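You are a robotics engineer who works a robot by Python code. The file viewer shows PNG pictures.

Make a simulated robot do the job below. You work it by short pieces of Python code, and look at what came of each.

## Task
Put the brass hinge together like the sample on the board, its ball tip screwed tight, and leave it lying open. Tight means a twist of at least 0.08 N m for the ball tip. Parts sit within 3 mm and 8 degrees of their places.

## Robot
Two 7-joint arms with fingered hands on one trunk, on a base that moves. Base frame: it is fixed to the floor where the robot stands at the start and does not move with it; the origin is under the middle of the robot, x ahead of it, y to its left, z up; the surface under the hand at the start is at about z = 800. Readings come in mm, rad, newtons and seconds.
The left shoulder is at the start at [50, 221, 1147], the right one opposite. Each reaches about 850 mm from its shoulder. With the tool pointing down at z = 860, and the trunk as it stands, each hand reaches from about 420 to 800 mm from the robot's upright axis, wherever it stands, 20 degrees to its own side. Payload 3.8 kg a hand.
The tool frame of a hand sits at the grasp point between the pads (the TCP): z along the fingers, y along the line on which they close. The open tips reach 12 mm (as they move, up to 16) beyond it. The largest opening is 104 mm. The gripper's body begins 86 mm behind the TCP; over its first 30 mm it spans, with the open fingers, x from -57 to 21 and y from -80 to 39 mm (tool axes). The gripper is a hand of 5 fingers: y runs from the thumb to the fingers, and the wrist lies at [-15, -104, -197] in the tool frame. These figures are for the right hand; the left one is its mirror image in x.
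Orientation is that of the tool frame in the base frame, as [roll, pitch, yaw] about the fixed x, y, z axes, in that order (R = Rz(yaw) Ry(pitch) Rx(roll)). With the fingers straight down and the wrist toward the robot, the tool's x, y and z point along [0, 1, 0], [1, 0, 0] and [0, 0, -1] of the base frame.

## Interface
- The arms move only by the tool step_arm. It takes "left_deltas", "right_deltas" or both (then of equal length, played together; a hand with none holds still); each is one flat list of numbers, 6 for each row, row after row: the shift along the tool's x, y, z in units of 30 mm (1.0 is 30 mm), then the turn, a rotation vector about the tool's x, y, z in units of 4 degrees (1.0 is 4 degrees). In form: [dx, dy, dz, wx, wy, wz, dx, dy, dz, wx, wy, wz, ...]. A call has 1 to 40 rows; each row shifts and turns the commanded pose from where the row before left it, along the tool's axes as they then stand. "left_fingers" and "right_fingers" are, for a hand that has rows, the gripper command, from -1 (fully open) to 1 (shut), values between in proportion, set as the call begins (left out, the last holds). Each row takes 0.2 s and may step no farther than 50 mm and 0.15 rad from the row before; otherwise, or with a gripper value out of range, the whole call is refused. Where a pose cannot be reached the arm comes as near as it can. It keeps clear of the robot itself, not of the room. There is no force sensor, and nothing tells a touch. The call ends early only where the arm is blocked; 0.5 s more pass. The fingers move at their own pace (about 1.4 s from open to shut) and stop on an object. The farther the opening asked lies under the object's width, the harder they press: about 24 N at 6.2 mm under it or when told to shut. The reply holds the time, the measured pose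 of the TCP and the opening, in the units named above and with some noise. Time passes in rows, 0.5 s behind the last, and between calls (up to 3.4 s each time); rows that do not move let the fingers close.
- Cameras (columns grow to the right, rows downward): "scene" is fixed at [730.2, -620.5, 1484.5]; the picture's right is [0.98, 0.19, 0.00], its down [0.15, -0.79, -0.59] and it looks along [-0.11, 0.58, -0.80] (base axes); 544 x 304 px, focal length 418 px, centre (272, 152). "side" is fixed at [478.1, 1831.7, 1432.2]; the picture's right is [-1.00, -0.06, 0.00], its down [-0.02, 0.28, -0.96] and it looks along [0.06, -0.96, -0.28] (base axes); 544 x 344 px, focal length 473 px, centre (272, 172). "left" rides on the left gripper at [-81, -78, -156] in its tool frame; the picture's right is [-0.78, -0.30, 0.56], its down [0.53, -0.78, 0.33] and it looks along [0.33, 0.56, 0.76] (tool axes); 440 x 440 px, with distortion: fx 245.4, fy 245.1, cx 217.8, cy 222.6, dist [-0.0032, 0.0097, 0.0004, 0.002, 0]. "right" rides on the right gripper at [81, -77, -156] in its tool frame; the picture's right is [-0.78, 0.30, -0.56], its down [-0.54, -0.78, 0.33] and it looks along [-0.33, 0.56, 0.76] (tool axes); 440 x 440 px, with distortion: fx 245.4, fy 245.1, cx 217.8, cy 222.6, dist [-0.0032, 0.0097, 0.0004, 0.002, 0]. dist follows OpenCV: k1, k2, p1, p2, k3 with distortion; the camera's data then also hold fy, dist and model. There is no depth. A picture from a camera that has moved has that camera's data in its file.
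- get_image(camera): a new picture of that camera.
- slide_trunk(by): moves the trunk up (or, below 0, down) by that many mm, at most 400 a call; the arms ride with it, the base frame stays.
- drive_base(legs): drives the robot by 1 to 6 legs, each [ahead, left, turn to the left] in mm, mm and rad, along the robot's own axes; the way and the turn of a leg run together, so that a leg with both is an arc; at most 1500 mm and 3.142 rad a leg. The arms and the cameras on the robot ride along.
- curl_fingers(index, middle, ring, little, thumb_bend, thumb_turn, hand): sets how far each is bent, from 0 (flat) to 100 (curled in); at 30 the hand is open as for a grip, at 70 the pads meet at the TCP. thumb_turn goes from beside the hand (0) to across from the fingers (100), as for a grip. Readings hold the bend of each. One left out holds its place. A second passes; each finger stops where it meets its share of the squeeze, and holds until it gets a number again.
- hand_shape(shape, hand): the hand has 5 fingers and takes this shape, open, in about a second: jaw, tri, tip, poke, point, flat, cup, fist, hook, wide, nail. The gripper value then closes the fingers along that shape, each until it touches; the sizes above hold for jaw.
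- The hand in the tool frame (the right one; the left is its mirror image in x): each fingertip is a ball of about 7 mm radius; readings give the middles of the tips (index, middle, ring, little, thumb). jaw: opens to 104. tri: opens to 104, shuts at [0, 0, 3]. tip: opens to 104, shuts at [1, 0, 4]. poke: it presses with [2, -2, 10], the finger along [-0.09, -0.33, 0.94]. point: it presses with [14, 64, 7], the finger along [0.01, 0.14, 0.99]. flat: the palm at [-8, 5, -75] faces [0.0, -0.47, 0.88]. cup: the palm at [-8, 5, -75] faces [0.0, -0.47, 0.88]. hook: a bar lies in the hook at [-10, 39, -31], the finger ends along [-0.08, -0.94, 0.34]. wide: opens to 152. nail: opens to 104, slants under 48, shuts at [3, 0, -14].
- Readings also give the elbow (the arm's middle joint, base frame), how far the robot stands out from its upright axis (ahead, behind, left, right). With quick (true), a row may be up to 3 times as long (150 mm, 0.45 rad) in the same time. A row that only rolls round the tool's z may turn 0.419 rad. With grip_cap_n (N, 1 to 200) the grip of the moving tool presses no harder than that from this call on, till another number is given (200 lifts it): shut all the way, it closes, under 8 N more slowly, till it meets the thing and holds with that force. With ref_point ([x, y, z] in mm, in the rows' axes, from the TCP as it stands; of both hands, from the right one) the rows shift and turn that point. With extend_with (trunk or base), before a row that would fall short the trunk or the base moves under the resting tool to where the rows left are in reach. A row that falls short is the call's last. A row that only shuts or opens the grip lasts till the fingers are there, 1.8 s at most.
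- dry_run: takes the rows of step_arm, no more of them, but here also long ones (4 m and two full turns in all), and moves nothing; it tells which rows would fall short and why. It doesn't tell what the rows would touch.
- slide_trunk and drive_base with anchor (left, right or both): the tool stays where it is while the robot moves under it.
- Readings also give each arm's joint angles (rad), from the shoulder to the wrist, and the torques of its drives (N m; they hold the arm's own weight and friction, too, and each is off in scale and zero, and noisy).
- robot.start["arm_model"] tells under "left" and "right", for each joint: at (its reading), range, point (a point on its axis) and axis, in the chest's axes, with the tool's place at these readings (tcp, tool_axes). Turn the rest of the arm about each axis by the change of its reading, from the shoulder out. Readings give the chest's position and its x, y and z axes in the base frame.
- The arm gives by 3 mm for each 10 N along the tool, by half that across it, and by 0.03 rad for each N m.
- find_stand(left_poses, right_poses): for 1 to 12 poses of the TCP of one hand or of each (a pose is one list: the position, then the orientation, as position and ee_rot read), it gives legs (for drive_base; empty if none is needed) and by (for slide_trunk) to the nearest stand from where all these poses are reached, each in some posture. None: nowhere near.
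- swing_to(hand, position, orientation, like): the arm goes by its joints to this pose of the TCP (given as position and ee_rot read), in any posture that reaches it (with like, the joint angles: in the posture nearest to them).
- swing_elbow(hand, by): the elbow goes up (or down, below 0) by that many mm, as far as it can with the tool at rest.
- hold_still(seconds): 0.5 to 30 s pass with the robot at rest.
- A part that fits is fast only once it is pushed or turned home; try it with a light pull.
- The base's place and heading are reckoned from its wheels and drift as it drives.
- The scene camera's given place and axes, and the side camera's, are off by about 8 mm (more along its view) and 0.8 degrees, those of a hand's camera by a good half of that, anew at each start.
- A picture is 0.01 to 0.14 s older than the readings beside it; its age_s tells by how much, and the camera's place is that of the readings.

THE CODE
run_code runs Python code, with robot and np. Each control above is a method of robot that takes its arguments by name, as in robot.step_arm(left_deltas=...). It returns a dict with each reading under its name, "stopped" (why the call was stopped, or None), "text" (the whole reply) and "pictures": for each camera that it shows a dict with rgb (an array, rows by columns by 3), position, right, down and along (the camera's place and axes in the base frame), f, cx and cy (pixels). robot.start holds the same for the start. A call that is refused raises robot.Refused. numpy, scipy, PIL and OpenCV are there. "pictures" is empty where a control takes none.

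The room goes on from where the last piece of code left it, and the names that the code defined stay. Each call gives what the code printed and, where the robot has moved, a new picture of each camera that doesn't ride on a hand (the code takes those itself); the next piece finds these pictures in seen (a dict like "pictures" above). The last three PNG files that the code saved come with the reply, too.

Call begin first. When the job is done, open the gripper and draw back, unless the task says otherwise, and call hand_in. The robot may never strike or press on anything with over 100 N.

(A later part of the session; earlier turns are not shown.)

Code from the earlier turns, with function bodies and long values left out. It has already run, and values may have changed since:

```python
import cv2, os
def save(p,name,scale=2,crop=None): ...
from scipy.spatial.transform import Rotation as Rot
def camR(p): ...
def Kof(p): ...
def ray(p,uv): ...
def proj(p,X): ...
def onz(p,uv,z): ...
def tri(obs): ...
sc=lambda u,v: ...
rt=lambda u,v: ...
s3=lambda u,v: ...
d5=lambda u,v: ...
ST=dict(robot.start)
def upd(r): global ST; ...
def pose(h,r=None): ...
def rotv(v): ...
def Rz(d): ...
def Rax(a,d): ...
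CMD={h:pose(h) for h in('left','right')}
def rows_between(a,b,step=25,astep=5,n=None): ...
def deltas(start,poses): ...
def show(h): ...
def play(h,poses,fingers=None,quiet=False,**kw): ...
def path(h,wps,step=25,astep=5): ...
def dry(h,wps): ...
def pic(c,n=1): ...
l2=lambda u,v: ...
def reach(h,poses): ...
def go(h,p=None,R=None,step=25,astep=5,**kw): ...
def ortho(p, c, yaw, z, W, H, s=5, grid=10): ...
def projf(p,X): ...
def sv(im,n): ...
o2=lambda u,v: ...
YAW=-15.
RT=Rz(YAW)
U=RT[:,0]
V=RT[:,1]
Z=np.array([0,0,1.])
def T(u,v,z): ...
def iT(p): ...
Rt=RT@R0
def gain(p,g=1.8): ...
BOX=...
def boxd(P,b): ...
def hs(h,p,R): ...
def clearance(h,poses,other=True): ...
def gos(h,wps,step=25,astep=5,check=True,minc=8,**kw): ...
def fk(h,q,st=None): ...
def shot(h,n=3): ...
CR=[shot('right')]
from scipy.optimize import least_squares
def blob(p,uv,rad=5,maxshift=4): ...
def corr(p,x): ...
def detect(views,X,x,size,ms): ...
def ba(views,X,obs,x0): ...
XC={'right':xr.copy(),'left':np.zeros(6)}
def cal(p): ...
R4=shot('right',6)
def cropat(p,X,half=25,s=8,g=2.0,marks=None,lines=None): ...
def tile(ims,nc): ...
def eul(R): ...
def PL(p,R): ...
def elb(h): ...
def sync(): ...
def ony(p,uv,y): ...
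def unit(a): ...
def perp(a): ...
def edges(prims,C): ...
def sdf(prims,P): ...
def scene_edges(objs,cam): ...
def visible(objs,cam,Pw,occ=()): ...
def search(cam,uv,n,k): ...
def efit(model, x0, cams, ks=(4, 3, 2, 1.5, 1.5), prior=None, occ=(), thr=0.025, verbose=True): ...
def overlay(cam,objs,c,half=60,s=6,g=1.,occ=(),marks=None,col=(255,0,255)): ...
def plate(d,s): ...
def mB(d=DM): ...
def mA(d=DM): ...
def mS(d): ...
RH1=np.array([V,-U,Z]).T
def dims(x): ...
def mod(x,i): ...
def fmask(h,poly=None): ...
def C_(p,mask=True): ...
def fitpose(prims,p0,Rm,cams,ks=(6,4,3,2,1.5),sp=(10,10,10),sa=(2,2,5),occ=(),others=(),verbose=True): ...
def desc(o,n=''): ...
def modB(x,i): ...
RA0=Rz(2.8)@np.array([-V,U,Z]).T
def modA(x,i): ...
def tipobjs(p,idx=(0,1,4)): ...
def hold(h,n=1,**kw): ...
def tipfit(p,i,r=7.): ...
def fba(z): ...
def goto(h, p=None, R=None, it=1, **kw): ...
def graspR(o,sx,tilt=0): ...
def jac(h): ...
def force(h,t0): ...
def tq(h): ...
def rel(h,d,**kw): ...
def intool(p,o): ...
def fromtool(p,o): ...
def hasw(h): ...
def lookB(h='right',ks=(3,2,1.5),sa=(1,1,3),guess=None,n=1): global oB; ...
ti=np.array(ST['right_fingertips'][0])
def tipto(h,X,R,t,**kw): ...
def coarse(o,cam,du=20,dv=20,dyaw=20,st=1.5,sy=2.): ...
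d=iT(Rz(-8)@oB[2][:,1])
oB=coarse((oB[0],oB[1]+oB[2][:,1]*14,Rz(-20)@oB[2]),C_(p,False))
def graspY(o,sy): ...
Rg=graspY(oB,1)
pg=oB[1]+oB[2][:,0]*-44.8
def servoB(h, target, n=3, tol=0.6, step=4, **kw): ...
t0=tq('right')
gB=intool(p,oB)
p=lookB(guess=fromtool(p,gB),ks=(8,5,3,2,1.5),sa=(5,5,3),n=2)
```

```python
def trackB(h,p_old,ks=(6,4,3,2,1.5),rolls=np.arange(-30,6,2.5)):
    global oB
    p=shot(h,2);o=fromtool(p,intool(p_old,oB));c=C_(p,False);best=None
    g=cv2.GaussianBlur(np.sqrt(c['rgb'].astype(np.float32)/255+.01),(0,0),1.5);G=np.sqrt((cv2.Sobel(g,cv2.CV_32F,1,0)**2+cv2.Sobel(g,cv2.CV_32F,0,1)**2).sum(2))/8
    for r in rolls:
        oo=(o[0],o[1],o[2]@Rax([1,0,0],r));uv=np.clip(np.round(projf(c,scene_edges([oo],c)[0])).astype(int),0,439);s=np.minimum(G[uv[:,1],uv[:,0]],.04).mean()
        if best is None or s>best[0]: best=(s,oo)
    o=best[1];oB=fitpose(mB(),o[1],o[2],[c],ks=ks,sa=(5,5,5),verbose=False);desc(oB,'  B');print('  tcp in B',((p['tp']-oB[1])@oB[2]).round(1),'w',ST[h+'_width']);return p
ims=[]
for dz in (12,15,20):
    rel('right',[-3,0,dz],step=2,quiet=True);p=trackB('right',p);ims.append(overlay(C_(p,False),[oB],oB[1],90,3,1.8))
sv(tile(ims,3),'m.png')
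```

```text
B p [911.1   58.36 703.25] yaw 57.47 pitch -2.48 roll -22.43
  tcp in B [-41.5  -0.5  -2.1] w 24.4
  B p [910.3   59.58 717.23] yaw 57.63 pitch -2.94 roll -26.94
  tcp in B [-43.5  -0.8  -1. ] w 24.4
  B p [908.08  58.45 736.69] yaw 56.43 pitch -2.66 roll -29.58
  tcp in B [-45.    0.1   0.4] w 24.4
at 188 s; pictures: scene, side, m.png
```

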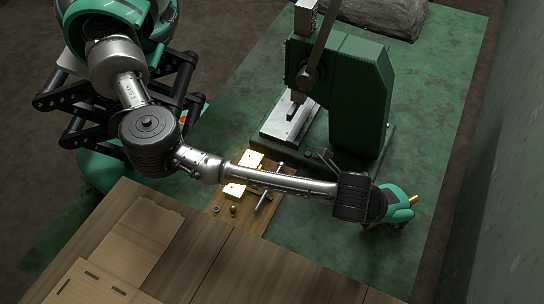

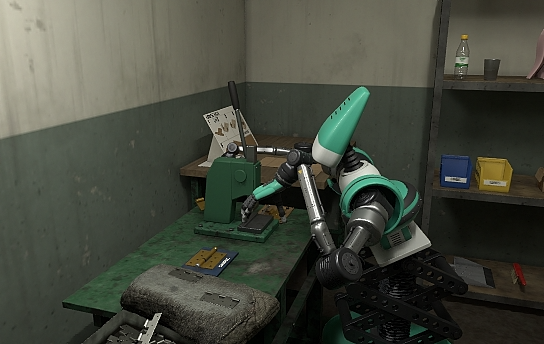

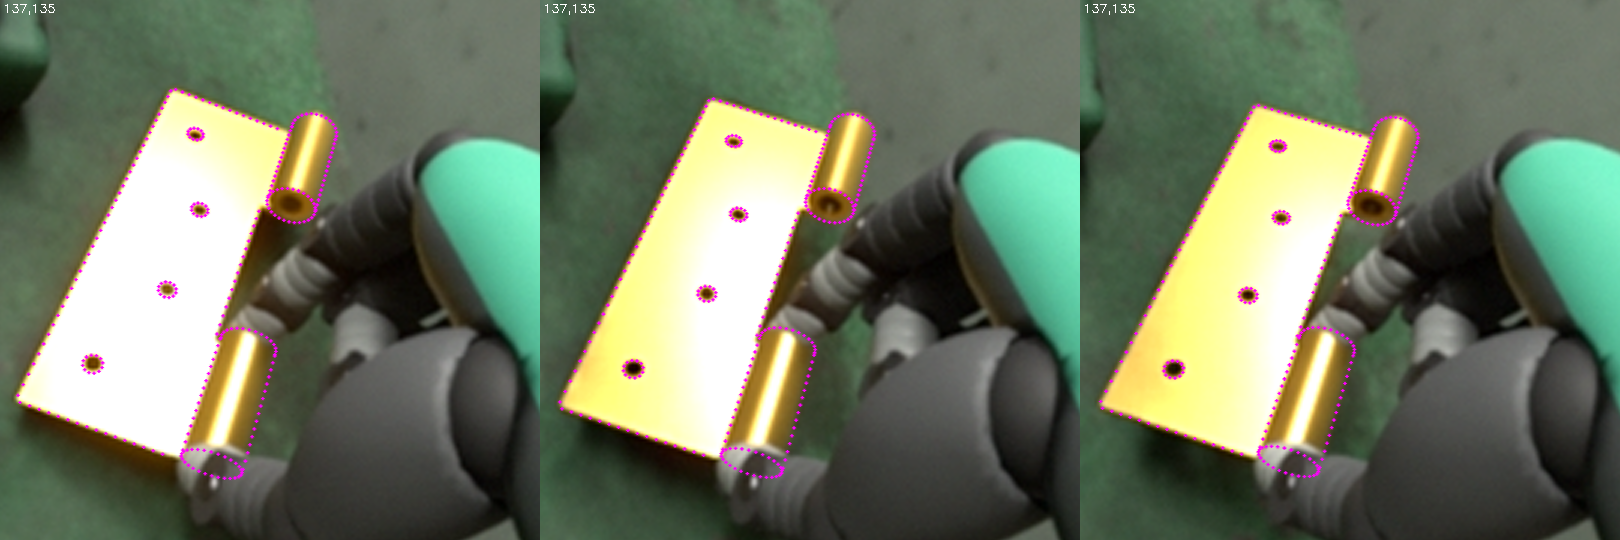

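```python
def legs_for(du,dv,dth=0):
    th=ST['robot x, y, heading'][2];d=T(du,dv,0);c,s_=np.cos(th),np.sin(th)
    return [float(c*d[0]+s_*d[1]),float(-s_*d[0]+c*d[1]),float(dth)]
def where():
    b=ST['robot x, y, heading'];print('base',iT([b[0],b[1],0])[:2].round(),'heading rel',np.degrees(b[2])-YAW,'L',iT(pose('left')[0]).round(),'R',iT(pose('right')[0]).round())
gos('right',[(T(880,10,780),None),(T(820,-5,785),Rz(30)@Rt)],step=10,astep=2.5);elb('right')
p=trackB('right',p)
upd(robot.drive_base(legs=[legs_for(-170,0)]));sync();where();elb('right')
go('right',T(470,0,785),Rz(20)@Rt,step=12) if False else None
p=trackB('right',p)
```

```text
right pos [ 790.1 -216.1  785.5] err [-0.665  0.961  0.5  ] aerr [-0.378 -0.138  0.367] w 24.4 q [ 2.199  1.461 -1.62   1.566  1.635 -1.063 -0.089] t 191.1
right shoulder [275.  64. 929.] elbow [ 430. -185.  938.] wrist [735. -69. 983.] arm clearance (80.0, 'wood')
  B p [857.53  16.38 780.55] yaw 30.12 pitch -2.45 roll -31.17
  tcp in B [-44.4  -0.9   0.9] w 24.4
base [-93. 221.] heading rel 19.927437038125078 L [264. 610. 898.] R [649.  -6. 784.]
right shoulder [106.  62. 927.] elbow [ 260. -188.  937.] wrist [565. -70. 982.] arm clearance (95.9, 'wood')
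  B p [685.53  15.8  783.21] yaw 29.78 pitch -2.14 roll -32.55
  tcp in B [-42.6  -0.   -0.8] w 24.3
at 194 s; pictures: scene, side
```

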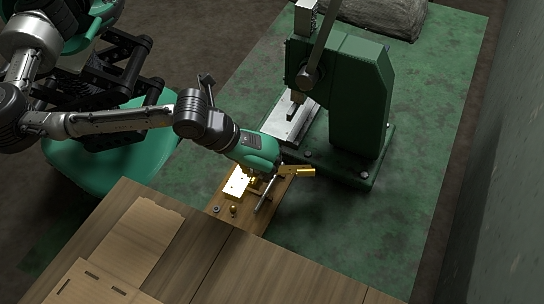

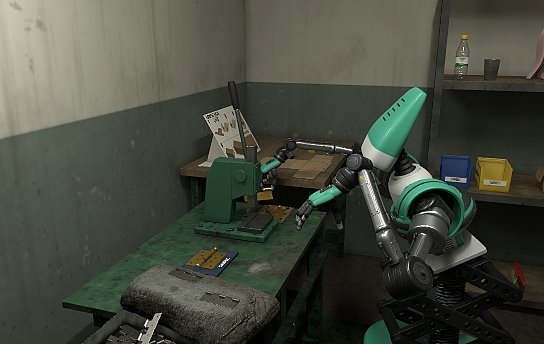

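```python
go('right',T(560,0,785),None,step=12)
upd(robot.drive_base(legs=[legs_for(0,150),[0,0,np.radians(YAW)-ST['robot x, y, heading'][2]]],anchor='right'));sync();where();elb('right');elb('left')
p=trackB('right',p)
gos('right',[(T(440,20,775),Rz(15)@Rt),(T(440,200,760),Rt),(T(435,380,745),Rt)],step=12,astep=2.5) if False else None
print(clearance('right',path('right',[(T(440,20,775),Rz(15)@Rt),(T(440,200,760),Rt),(T(435,380,745),Rt)])))
```

```text
right pos [ 540.5 -144.1  786.8] err [-0.418  0.839  1.8  ] aerr [-0.107 -0.266  0.117] w 24.3 q [ 2.178  1.733 -1.562  1.969  1.559 -1.089  0.072] t 196.2
base [-95. 368.] heading rel -0.35526890950606393 L [376. 608. 898.] R [556.  -5. 782.]
right shoulder [ 36. 150. 931.] elbow [ 148. -121.  945.] wrist [471. -67. 982.] arm clearance (120.9, 'wood')
left shoulder [ 39. 593. 931.] elbow [179. 837. 848.] wrist [ 276.  643. 1096.] arm clearance (205.6, 'bag')
  B p [593.31  18.12 781.03] yaw 28.41 pitch -1.59 roll -36.50
  tcp in B [-43.1  -2.   -1.4] w 23.8
(np.float64(100.7), 'wood', 'sphere', 9, 'row', 0)
at 203 s; pictures: scene, side
```

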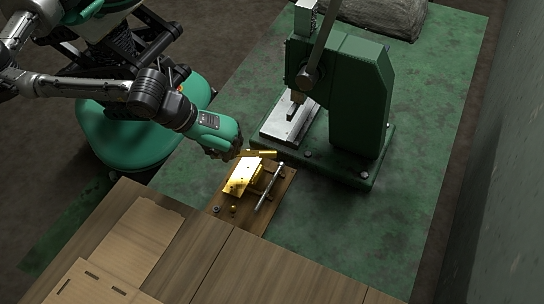

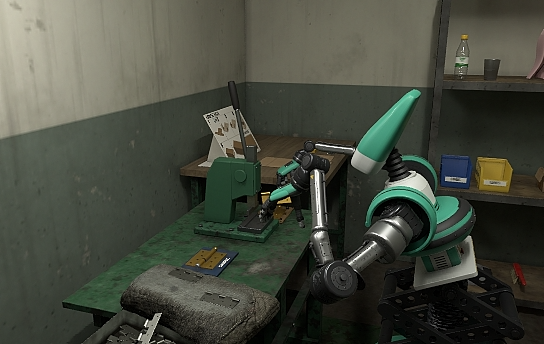

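```python
upd(robot.slide_trunk(by=60,anchor='both'));sync();where();elb('right')
gos('right',[(T(445,20,775),Rz(15)@Rt),(T(440,200,765),Rt),(T(435,380,745),Rt)],step=14,astep=2.5);elb('right')
p=trackB('right',p)
save(gain(p),'r.png',2)
```

```text
base [-95. 368.] heading rel -0.35526890950606393 L [377. 609. 897.] R [557.  -4. 784.]
right shoulder [   7.  150. 1005.] elbow [ 146. -109. 1005.] wrist [472. -67. 980.] arm clearance (136.3, 'wood')
right pos [517.9 255.4 745.6] err [-0.629  0.934  0.6  ] aerr [ 0.157 -0.077  0.115] w 23.9 q [ 1.848  0.466 -1.717  1.97   0.813 -1.419  1.604] t 212.4
right shoulder [   5.  149. 1007.] elbow [278.  42. 990.] wrist [328. 364. 943.] arm clearance (219.0, 'green')
  B p [476.58 380.67 742.58] yaw 0.33 pitch -1.63 roll -45.79
  tcp in B [-42.5  -1.    1.6] w 23.9
at 213 s; pictures: scene, side, r.png
```

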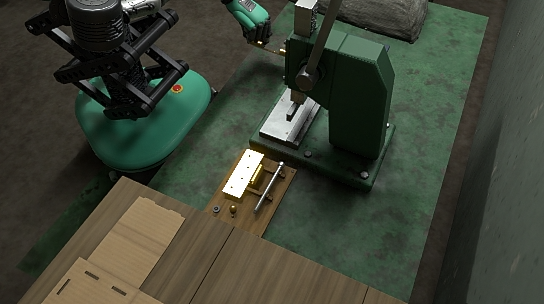

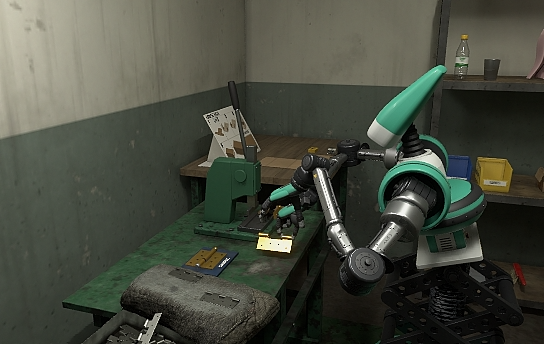

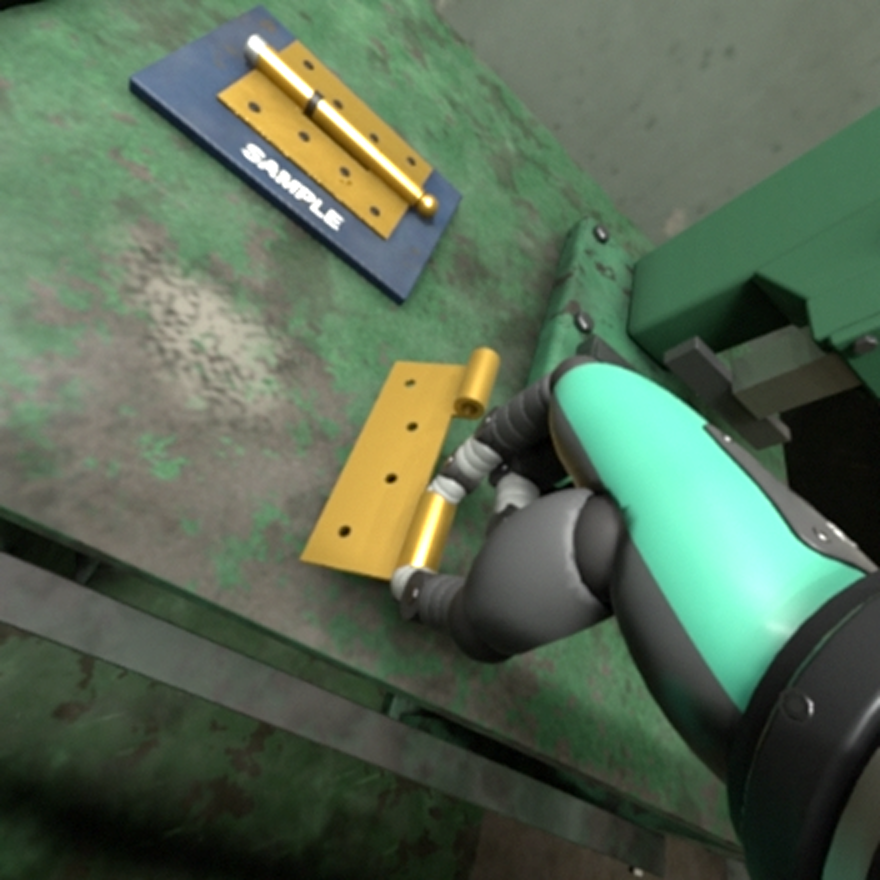

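```python
c=C_(p,False);print([iT(onz(c,l2(*uv),669.5)) for uv in [(0,497),(300,640),(700,828)]])
go('right',T(428,398,720),Rt@Rax([1,0,0],0),step=6);p=trackB('right',p);t0=tq('right')
ro=np.degrees(np.arcsin(-oB[2][2,1]))
def arcpt(r): r=np.radians(r);return np.array([0,-(52*np.cos(r)-8*np.sin(r)),52*np.sin(r)+8*np.cos(r)])
base=np.array([428,398-arcpt(ro)[1],669.5+2])
wp=[(T(*(base+arcpt(r))),None) for r in np.linspace(ro,6,10)]
gos('right',wp,step=2.5);p=trackB('right',p,rolls=np.arange(20,55,2.5));print(force('right',t0))
sv(overlay(C_(p,False),[oB],oB[1],100,5,1.8),'o1.png')
```

```text
[array([391.287, 517.488, 669.5  ]), array([390.343, 386.888, 669.5  ]), array([390.82 ,  75.734, 669.5  ])]
right pos [513.1 273.9 720.2] err [-3.326  0.236  0.2  ] aerr [ 0.128 -0.188  0.115] w 24.0 q [ 1.812  0.403 -1.759  1.937  0.763 -1.41   1.66 ] t 214.7
  B p [469.75 395.76 717.36] yaw -3.50 pitch -1.74 roll -46.53
  tcp in B [-45.   -1.9   0.1] w 23.9
right pos [506.8 252.7 685.2] err [-4.214 -0.766  0.308] aerr [0.119 0.003 0.344] w 23.9 q [ 1.752  0.463 -1.806  1.946  0.679 -1.354  1.665] t 219.9
  B p [465.86 376.68 682.8 ] yaw -1.02 pitch -0.72 roll -4.55
  tcp in B [-41.6  -2.3   2.1] w 23.9
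[0.799 0.742 1.875]
at 220 s; pictures: scene, side, o1.png
```

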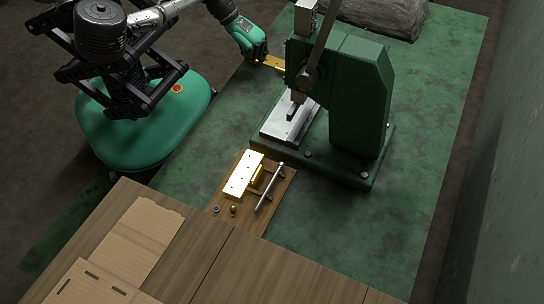

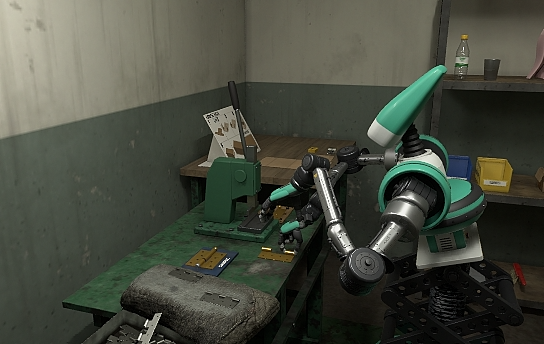

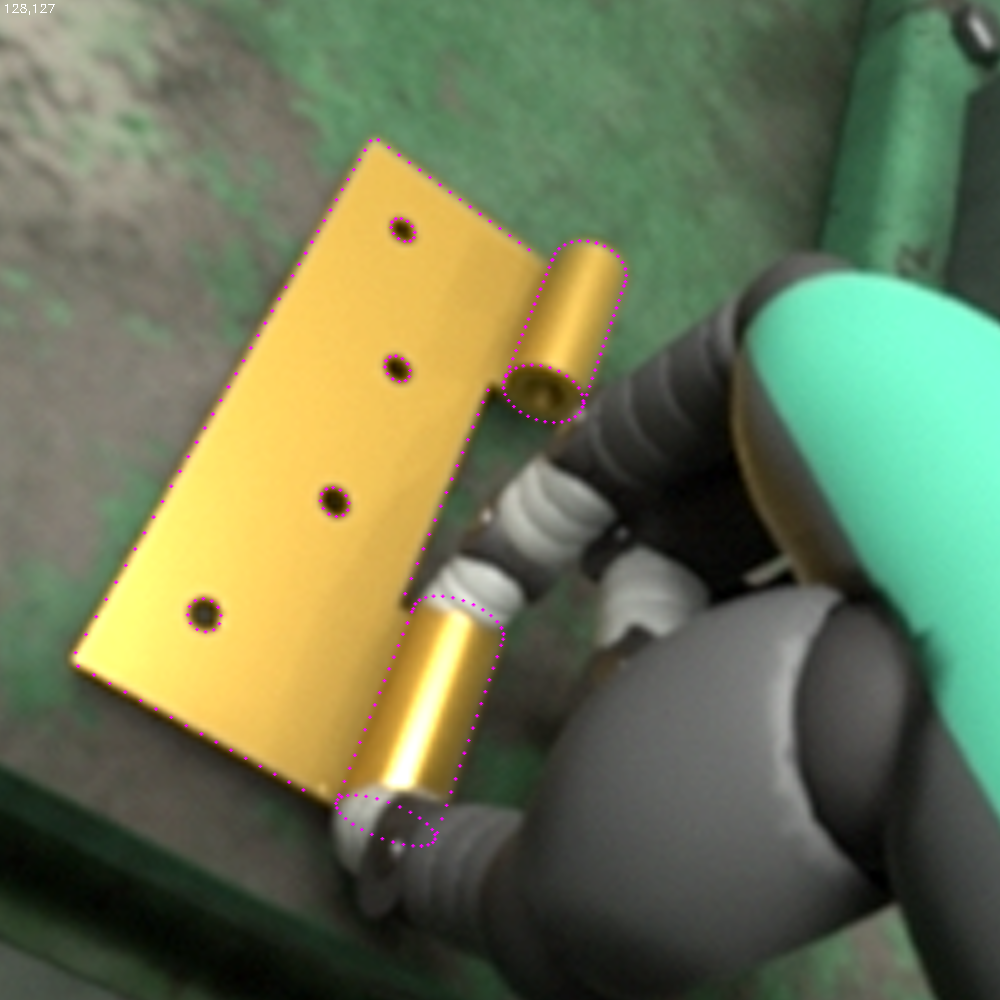

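```python
rel('right',[0,0,-4.5],step=1.5);p=trackB('right',p,rolls=[0,2,4]);print(force('right',t0))
hold('right',2,fingers=1,grip_cap_n=5,quiet=True)
hold('right',2,fingers=0.05,quiet=True);hasw('right')
rel('right',[0,0,45],step=6);p=lookB(ks=(5,3,2,1.5),n=2)
save(gain(p),'r.png',2)
```

```text
right pos [508.6 252.2 679.8] err [-2.414 -1.266 -0.592] aerr [ 0.213 -0.092  0.287] w 23.8 q [ 1.763  0.456 -1.827  1.943  0.675 -1.342  1.684] t 221.4
  B p [465.39 375.7  678.87] yaw -1.84 pitch -0.63 roll 0.15
  tcp in B [-39.6  -0.5   0.7] w 25.0
[ 1.447 -0.62   3.101]
right w 49.0 bend [51.0, 93.0, 95.0, 96.0, 51.0, 100.0] tips [[-0.1, 31.9, 3.7], [-7.4, -3.8, -46.8], [0.1, -33.6, 3.2]]
right pos [506.7 254.2 726.2] err [-4.314  0.734  0.808] aerr [0.023 0.088 0.229] w 49.2 q [ 1.819  0.476 -1.749  1.99   0.773 -1.407  1.632] t 226.3
  B p [465.96 377.64 677.97] yaw 0.24 pitch -0.22 roll 0.37
  tcp in B [-42.1  -0.5  48.5] F [0.4 0.2 2.3]
at 227 s; pictures: scene, side, r.png
```

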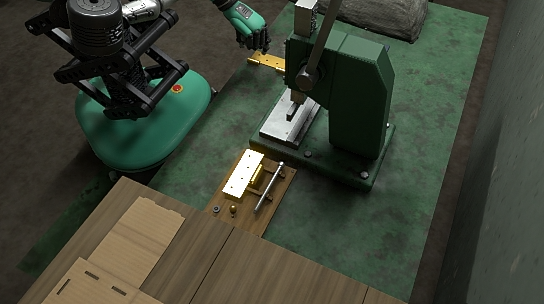

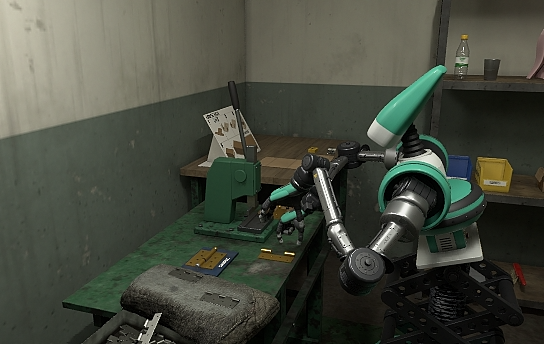

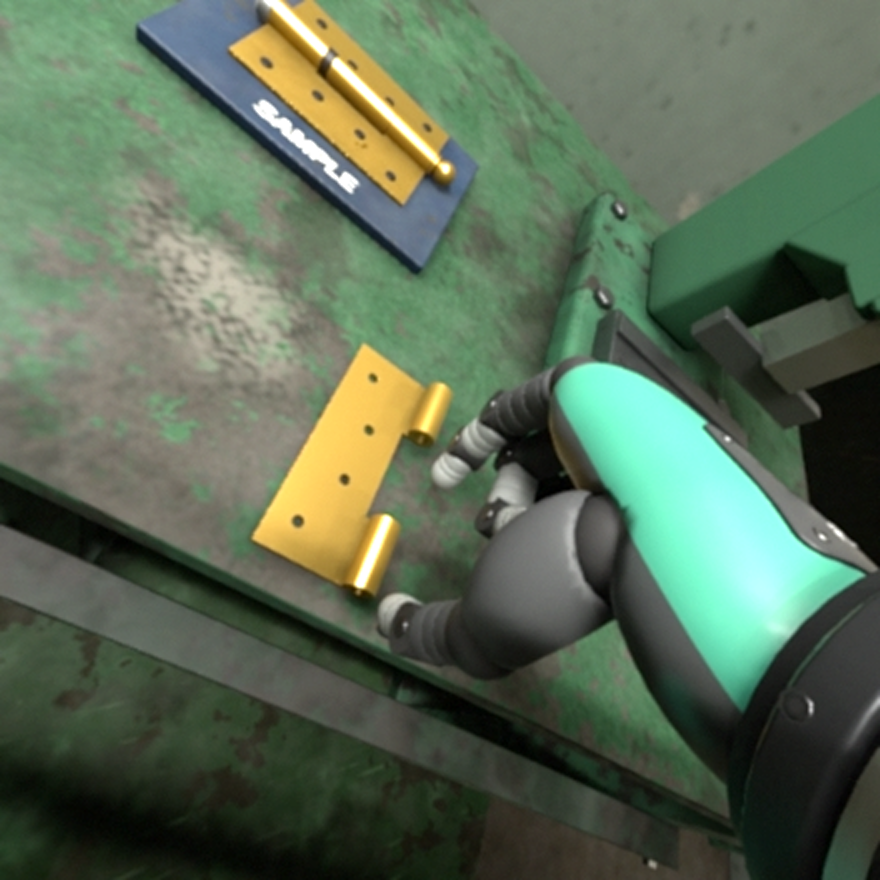

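```python
oB0=oB
go('right',T(450,120,800),Rz(40)@Rt);elb('right')
upd(robot.hand_shape(shape='tri',hand='left'))
CL=[]
for uvz,R in [((450,420,760),Rt),((470,400,730),Rz(-45)@Rt),((520,385,725),Rz(-90)@Rt),((490,390,730),Rax(V,-25)@Rz(-90)@Rt),((480,400,735),Rax(U,-20)@Rz(-60)@Rt),((440,410,740),Rax(V,-25)@Rz(20)@Rt)]:
    try:
        go('left',T(*uvz),R,fingers=0.3);elb('left');CL.append(shot('left'))
    except Exception as e: print(e)
sv(tile([p['rgb'] for p in CL],3),'m.png')
```

```text
right pos [465.5  -0.4 799.5] err [-0.225  0.157 -0.5  ] aerr [-0.194  0.01   0.222] w 49.2 q [ 1.957  1.342 -1.677  1.983  1.618 -0.883 -0.087] t 230.1
right shoulder [   6.  151. 1009.] elbow [  99. -128. 1012.] wrist [380.  43. 998.] arm clearance (196.3, 'phead')
left pos [542.6 288.6 758.1] err [-0.771 -0.62  -1.9  ] aerr [-0.198  0.148 -0.057] w 35.0 q [ 1.061  0.466 -0.88   2.042  0.374 -1.724  0.977] t 233.5
left shoulder [   9.  593. 1009.] elbow [206. 702. 822.] wrist [346. 436. 956.] arm clearance (144.5, 'bag')
left pos [556.8 263.9 731.7] err [-0.713 -0.825  1.7  ] aerr [ 0.087 -0.082 -0.149] w 35.0 q [ 1.103  0.564 -0.873  1.852  0.869 -1.265  0.168] t 236.3
left shoulder [   8.  593. 1009.] elbow [206. 729. 839.] wrist [407. 485. 930.] arm clearance (105.3, 'bag')
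left pos [599.8 236.7 726.7] err [-2.127 -0.596  1.7  ] aerr [-0.114  0.149 -0.126] w 35.0 q [ 1.326  0.323 -0.874  1.213  1.408 -1.393 -0.935] t 238.9
left shoulder [   8.  593. 1009.] elbow [259. 662. 874.] wrist [535. 490. 924.] arm clearance (71.7, 'bag')
left pos [573.4 248.8 730.9] err [-0.843 -1.09   0.9  ] aerr [-0.305 -0.018  0.082] w 35.0 q [ 1.131  0.593 -0.909  1.801  1.1   -1.082 -0.806] t 240.8
left shoulder [   8.  593. 1008.] elbow [207. 736. 845.] wrist [420. 496. 917.] arm clearance (92.7, 'bag')
left pos [566.9 262.1 735.4] err [-0.272 -0.037  0.4  ] aerr [ 0.176 -0.067 -0.158] w 35.0 q [ 0.958  0.614 -0.689  1.726  1.367 -1.005 -0.389] t 243.8
left shoulder [   9.  593. 1008.] elbow [176. 745. 821.] wrist [440. 560. 889.] arm clearance (48.7, 'bag')
left pos [530.3 281.5 740.7] err [-0.823 -0.649  0.7  ] aerr [-0.18   0.182  0.05 ] w 35.0 q [ 0.546  0.202 -0.82   2.138 -0.611 -1.576  1.103] t 248.0
left shoulder [   8.  593. 1008.] elbow [ 93. 630. 730.] wrist [263. 389. 877.] arm clearance (179.2, 'green')
at 249 s; pictures: scene, side, m.png
```

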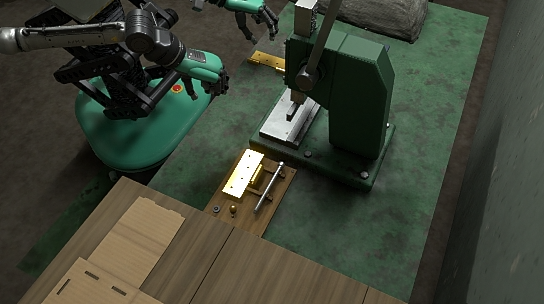

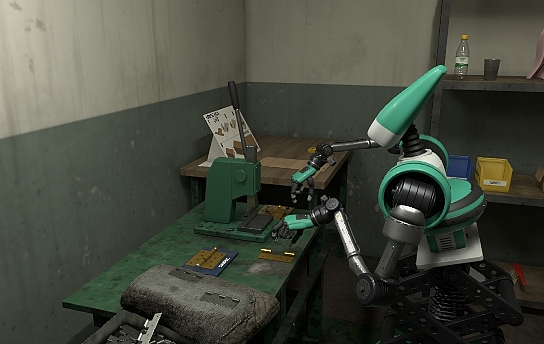

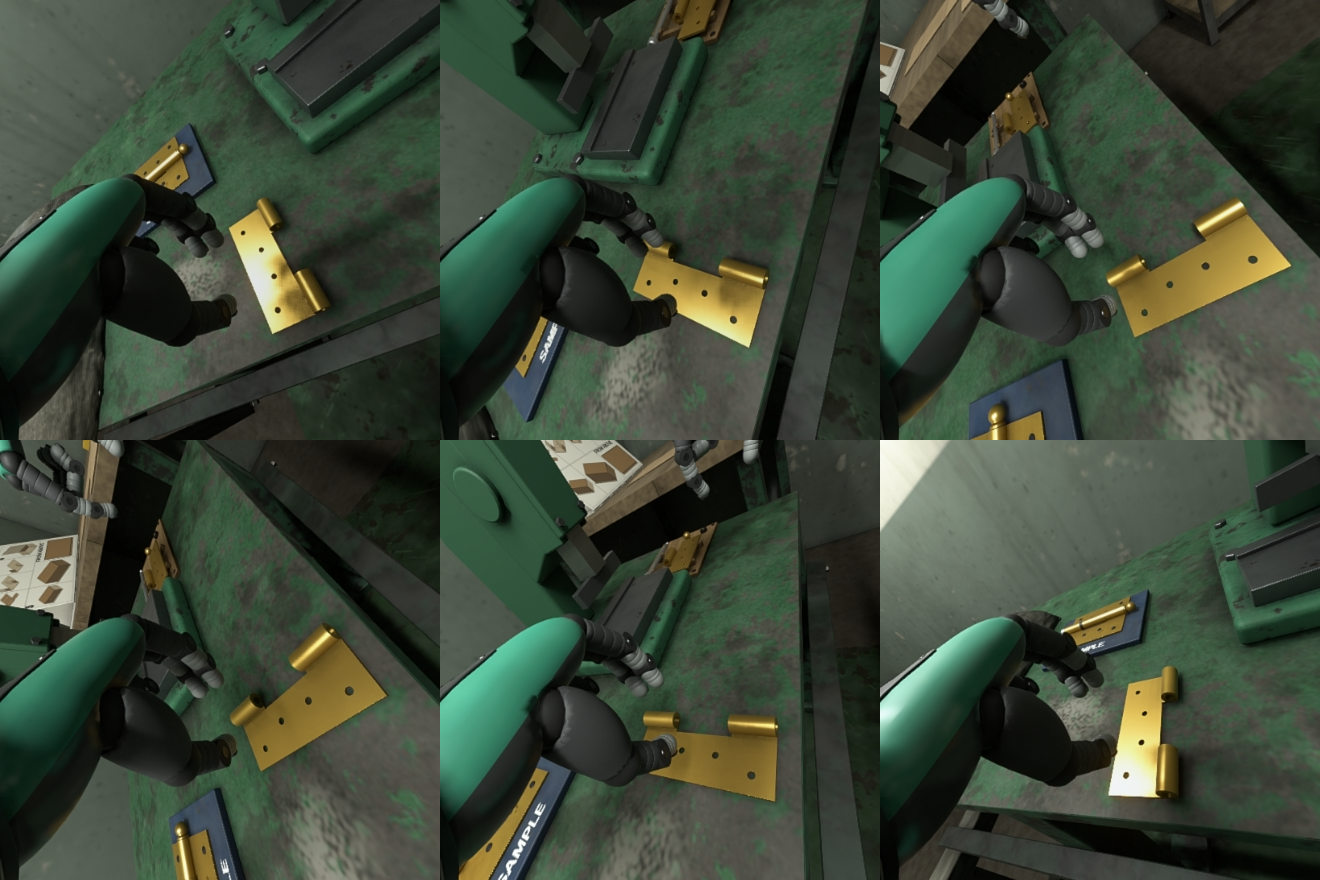

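```python
BOX['bag']=([310,660,600],[960,1050,790])
go('left',T(450,420,780),Rz(-30)@Rt);elb('left')
oo=[fitpose(mB(),oB0[1],oB0[2],[C_(p,False)],ks=(8,6,4,3,2,1.5),sa=(2,2,3),verbose=False) for p in CL]
for o in oo: desc(o)
tobsL=[]
for p in CL[1:5]:
    for i in (0,1):
        X_,m,z=tipfit(p,i);print(z);tobsL.append((p,X_,m))
def fcal(z):
    r=[z[:3]/4,z[3:6]/.8]
    pB=oB0[1]+z[6:9];RB=Rz(z[9])@RT
    for p,o in zip(CL,oo):
        Rc=camR(p);q=corr(p,z[:6]);Rq=camR(q)
        pw=q['position']+Rq@Rc.T@(o[1]-p['position']);Rw=Rq@Rc.T@o[2]
        r+=[(pw-pB)/1.,np.degrees(Rot.from_matrix(Rw@RB.T).as_rotvec())/[.5,.5,.3]]
    r+=[z[6:9]/[1.5,1.5,.5]]+[(projf(corr(p,z[:6]),X_)[0]-m)/1.5 for p,X_,m in tobsL]
    return np.concatenate(r)
s=least_squares(fcal,np.zeros(10),loss='soft_l1');print(s.x,np.sqrt(np.diag(np.linalg.inv(s.jac.T@s.jac))));print(s.fun[6:42].reshape(-1,6));print(s.fun[42:])
XC['left']=s.x[:6].copy()
ims=[]
for p in CL[1:5]:
    c=C_(p,False);ims.append(overlay(c,tipobjs(p),p['tp'],45,5,1.8))
sv(tile(ims,4),'m.png')
```

```text
left pos [541.6 290.  781. ] err [-1.771  0.78   1.   ] aerr [-0.186  0.057 -0.252] w 34.8 q [ 0.859  0.309 -0.506  2.047  0.51  -1.665  0.227] t 251.3
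left shoulder [   9.  593. 1008.] elbow [176. 667. 779.] wrist [367. 488. 979.] arm clearance (47.7, 'bag')
 p [466.67 378.57 682.73] yaw -0.00 pitch -0.28 roll 0.91
 p [468.37 379.9  683.41] yaw 0.12 pitch -0.10 roll 0.78
 p [470.79 380.44 682.88] yaw 0.11 pitch 0.11 roll 0.18
 p [467.44 378.78 682.61] yaw 0.09 pitch 0.12 roll 0.29
 p [468.96 383.29 680.46] yaw -0.00 pitch 0.26 roll -0.23
 p [463.02 378.21 680.93] yaw 0.17 pitch -0.33 roll 0.74
[-0.596  0.769  0.624]
[-1.119  0.751 -0.873]
[-1.122 -1.046  2.026]
[-5.41  -2.039  2.541]
[-1.289 -3.387  2.644]
[-1.459  0.276 -1.029]
[-3.006 -2.264  2.319]
[-3.943 -2.511  2.468]
[ 2.055  0.57   4.439  0.052  0.048 -1.09   2.931 -0.113 -0.013  0.464] [0.965 1.158 0.797 0.529 0.419 0.629 0.736 0.607 0.467 0.441]
[[-0.269 -0.279  0.159  1.064 -0.144 -0.049]
 [ 0.429  0.013  0.65   0.808  0.229  0.346]
 [ 1.491 -0.156  0.318  0.069  0.53   0.313]
 [-0.111 -1.349  0.285 -0.06   0.546 -0.21 ]
 [ 0.809  1.527 -1.533 -1.114  0.488 -0.381]
 [-1.95   0.345 -0.567  0.564 -0.141 -0.016]]
[ 1.954 -0.076 -0.026 -1.417 -0.672 -1.327 -0.627 -1.057  0.505  1.542  1.203 -0.973  2.099 -1.119 -0.308  0.182  1.323  0.551  1.522]
at 251 s; pictures: scene, side, m.png
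```

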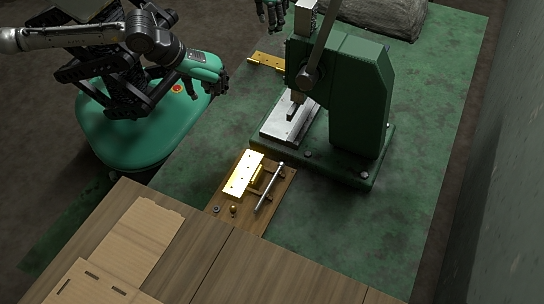

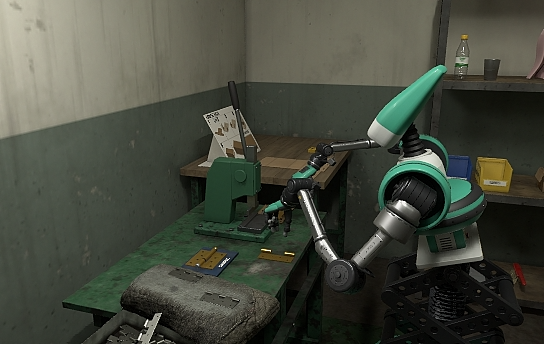

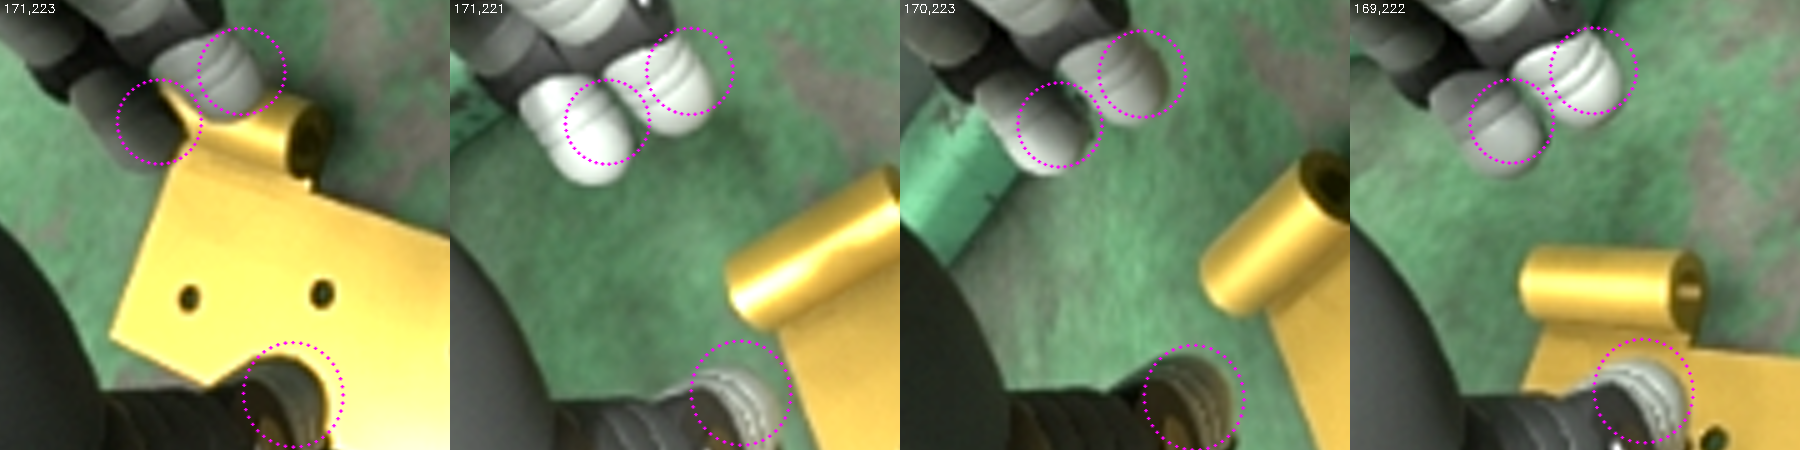

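```python
XC['left']=XC['left']+[3.2,-2.2,0,0,0,0]
tobsL=[]
for p in CL[2:6]:
    for i in (0,1):
        X_,m,z=tipfit(p,i);print(z)
        if abs(z[2])<1.3: tobsL.append((p,X_,m))
s=least_squares(fcal,np.concatenate([XC['left'],np.zeros(4)]),loss='soft_l1');print(s.x,np.sqrt(np.diag(np.linalg.inv(s.jac.T@s.jac))));print(s.fun[6:42].reshape(-1,6));print(s.fun[42:])
XC['left']=s.x[:6].copy()
ims=[]
for p in CL[2:6]:
    c=C_(p,False);ims.append(overlay(c,tipobjs(p),p['tp'],45,5,1.8))
sv(tile(ims,4),'m.png')
```

```text
[ 0.88   2.744 -1.345]
[ 0.916  2.453 -0.876]
[ 1.085 -0.864 -0.339]
[ 0.834 -1.86   0.762]
[ 1.39   0.177 -0.755]
[ 0.836 -0.321  0.156]
[ 0.043 -0.509 -0.499]
[ 0.486 -0.668 -0.23 ]
[ 3.896 -0.712  4.526  0.254  0.208 -0.401  1.72  -1.261 -0.455  0.1  ] [0.935 1.141 0.894 0.525 0.421 0.554 0.686 0.673 0.648 0.414]
[[ 0.73  -1.441 -0.126  1.33  -0.041 -0.156]
 [-0.042 -0.537  0.415  1.079  0.115  0.242]
 [ 0.41   1.182  0.036  0.184  0.26   0.209]
 [-0.757 -0.204 -0.9    0.363  0.195 -0.063]
 [ 0.075  1.37  -1.128 -0.947  0.067 -0.349]
 [ 0.105 -0.585 -0.227  1.082 -0.03   0.107]]
[ 1.147 -0.84  -0.909  0.32  -1.932  0.214  0.179  0.387  0.946 -0.004 -0.507  0.371 -0.074  0.914 -0.068  0.625  0.143]
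at 251 s; pictures: m.png
```

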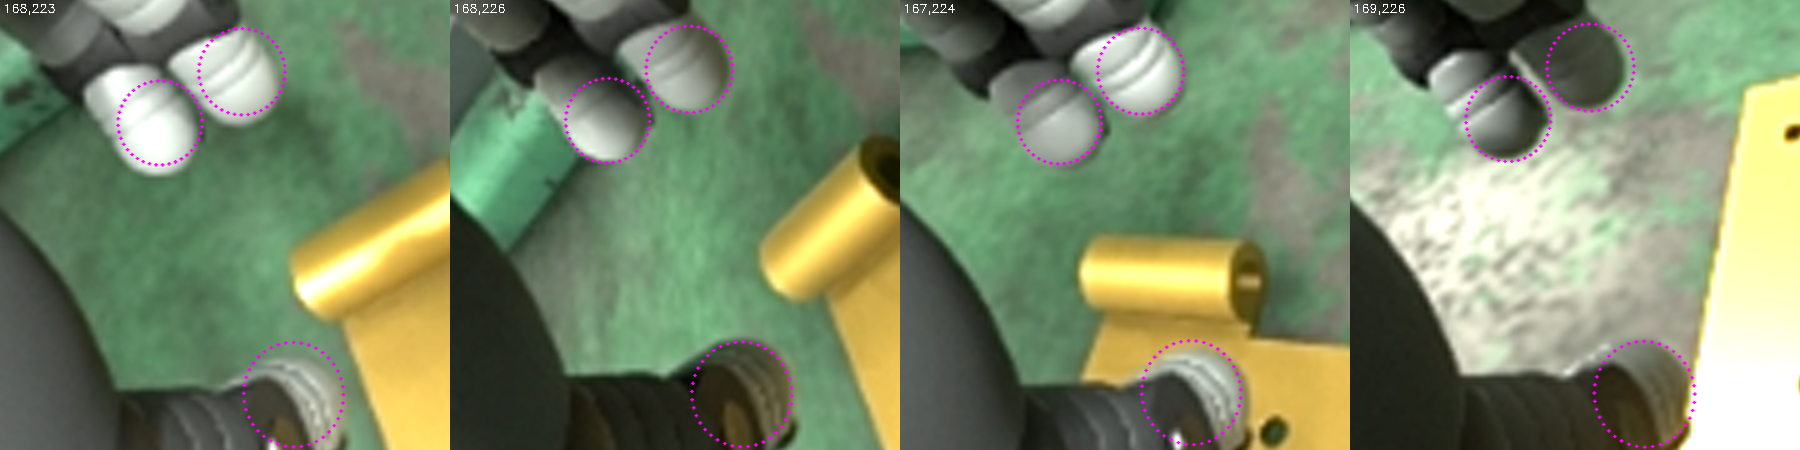

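```python
go('right',T(350,60,900),Rz(10)@Rt);elb('right')
go('left',T(430,400,800),Rt)
upd(robot.swing_elbow(hand='left',by=70));sync();elb('left')
upd(robot.drive_base(legs=[legs_for(35,-300)]));sync();where();elb('right');elb('left')
go('left',T(620,40,750),Rt,fingers=0.3);elb('left')
p=shot('left',3);save(gain(p,1.5),'l.png',2);LP=p
```

```text
right pos [351.2 -33.  899. ] err [-2.403 -0.369 -1.   ] aerr [-0.003 -0.034  0.027] w 49.2 q [ 2.162  1.747 -1.492  2.384  1.494 -1.264  0.49 ] t 253.1
right shoulder [   6.  151. 1008.] elbow [ -18. -141. 1005.] wrist [ 248.   28. 1098.] arm clearance (303.1, 'wood')
left pos [517.6 274.9 802.6] err [-1.276 -0.178  2.6  ] aerr [-0.385 -0.11   0.115] w 34.8 q [ 0.944  0.206 -0.695  2.1    0.152 -1.941  0.775] t 254.6
left shoulder [   9.  593. 1008.] elbow [237. 703. 859.] wrist [324. 417. 999.] arm clearance (45.7, 'bag')
base [-59.  69.] heading rel 0.04580154708551376 L [463. 101. 801.] R [ 385. -239.  899.]
right shoulder [  41. -150. 1008.] elbow [  20. -443. 1001.] wrist [ 285. -272. 1098.] arm clearance (255.7, 'wood')
left shoulder [  42.  292. 1008.] elbow [270. 401. 859.] wrist [ 358.  117. 1000.] arm clearance (163.4, 'green')
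left pos [ 608.7 -121.8  748.5] err [-0.527  0.031 -1.5  ] aerr [-0.003  0.214  0.287] w 34.8 q [ 1.408  0.127 -1.049  1.281  0.449 -1.428  0.927] t 260.4
left shoulder [  42.  292. 1008.] elbow [308. 303. 885.] wrist [515.  55. 947.] arm clearance (79.8, 'phead')
at 261 s; pictures: scene, side, l.png
```

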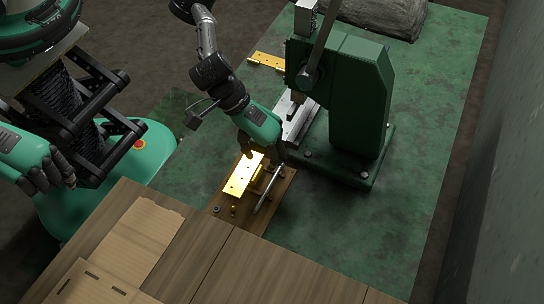

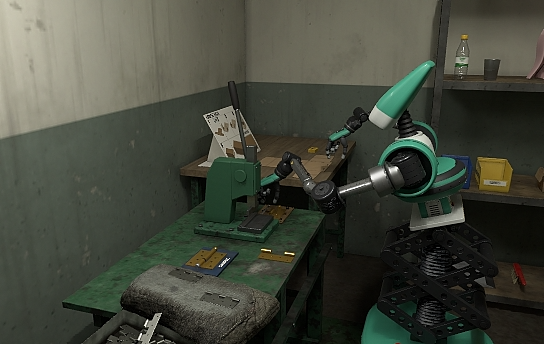

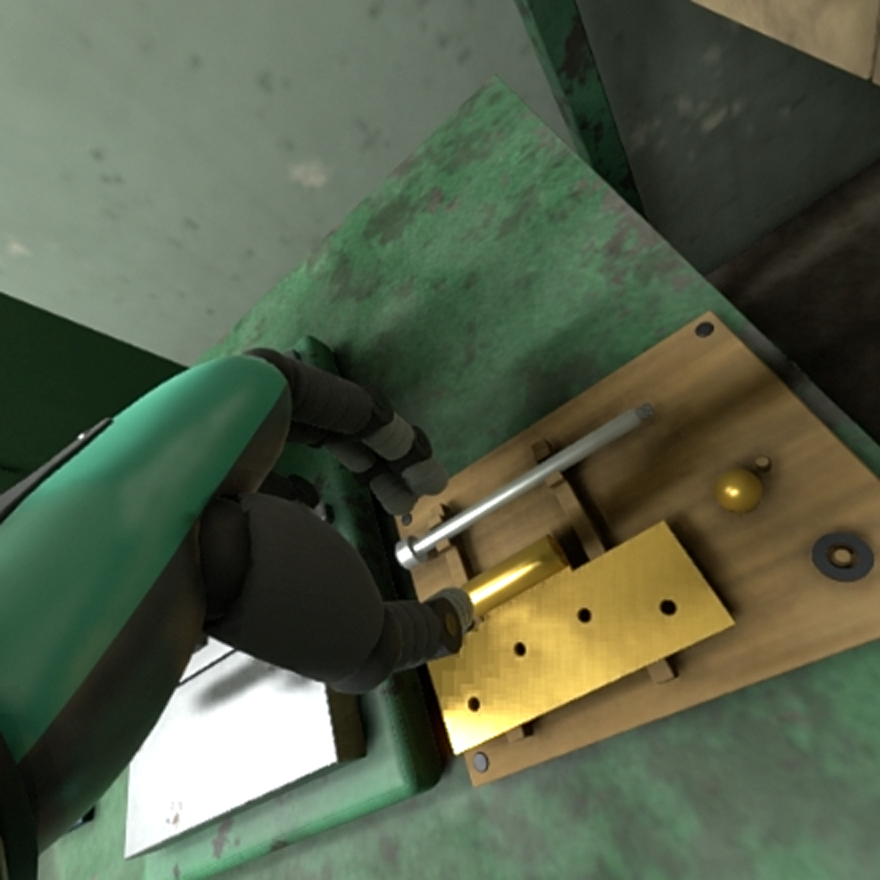

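```python
save(gain(LP,1.5),'z.png',8,(290,180,440,305))
def tie(c,o,oref):
    # move the camera so that the object it saw at o lies at oref
    q=dict(c);M=oref[2]@o[2].T;q['position']=oref[1]+M@(c['position']-o[1]);q['right'],q['down'],q['along']=(M@camR(c)).T;return q
vs=[C_(LP,False)]+[C_(p) for p in (R4,CR[0],CR[1],CR[2],CR[3],CR[4],CR[5])]
os_=[fitpose(mA(),T(611,35,694),RA0,[c],ks=(6,4,3,2,1.5),sa=(.5,.5,2),verbose=False) for c in vs]
for o in os_: desc(o,'A')
oA=(mA(),np.mean([o[1] for o in os_],0),Rz(2.8)@np.array([-V,U,Z]).T)
tv=[tie(c,o,oA) for c,o in zip(vs,os_)]
DP=dict(rs=4.,hl=8.2,Rh=8.,e1=-58.,rt=2.7,e2=-69.)
def mP(d=DP,L=62.8): return [('cyl',d['e1'],L,d['rs'],'s',40),('cyl',L,L+d['hl'],d['Rh'],'s01',5),('cyl',d['e2'],-L,d['rt'],'s0',4)]
def modP(x,i):
    d=dict(DP);d.update(rs=x[5],hl=x[6],Rh=x[7],rt=x[8],e2=x[9]);return [(mP(d),T(650+x[0],21+x[1],694+x[2]),rotv(np.radians(x[3])*U)@Rz(x[4])@RH1)]
xp=efit(modP,[0,0,0,0,0,4,8.2,8,2.7,-69],tv,ks=(6,4,3,2,1.5),prior=lambda x:(x-[0,0,0,0,0,4,8.2,8,2.7,-69])/[9,9,9,2,2,1,1,1,1,3])
oP=modP(xp,0)[0];desc(oP,'pin')
sv(tile([overlay(tv[i],[oP],oP[1]+oP[2][:,0]*a,22,10,1.8) for a in (-62,62) for i in (0,1,2,3)],4),'m.png')
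```

```text
A p [610.01  29.69 693.96] yaw -87.64 pitch 0.04 roll 0.03
A p [610.77  35.92 696.08] yaw -87.17 pitch -0.00 roll 0.01
A p [609.33  34.79 696.38] yaw -87.26 pitch -0.13 roll -0.01
A p [610.    35.1  696.55] yaw -87.21 pitch 0.03 roll -0.12
A p [609.78  35.16 693.34] yaw -87.51 pitch 0.12 roll -0.23
A p [610.63  33.12 695.76] yaw -87.35 pitch -0.05 roll -0.05
A p [610.73  33.32 696.19] yaw -87.26 pitch -0.03 roll -0.00
A p [611.1   33.4  695.81] yaw -87.34 pitch 0.03 roll -0.11
fit n 1057 med 0.32 inl 0.77 x [ -1.335  -1.208  -0.822   1.701   0.474   3.002   8.152   4.222   1.348 -69.798] sd [0.068 0.064 0.132 0.143 0.077 0.037 0.081 0.087 0.107 0.149]
pin p [648.66  19.79 693.18] yaw 90.47 pitch 1.70 roll -0.01
at 261 s; pictures: z.png, m.png
```

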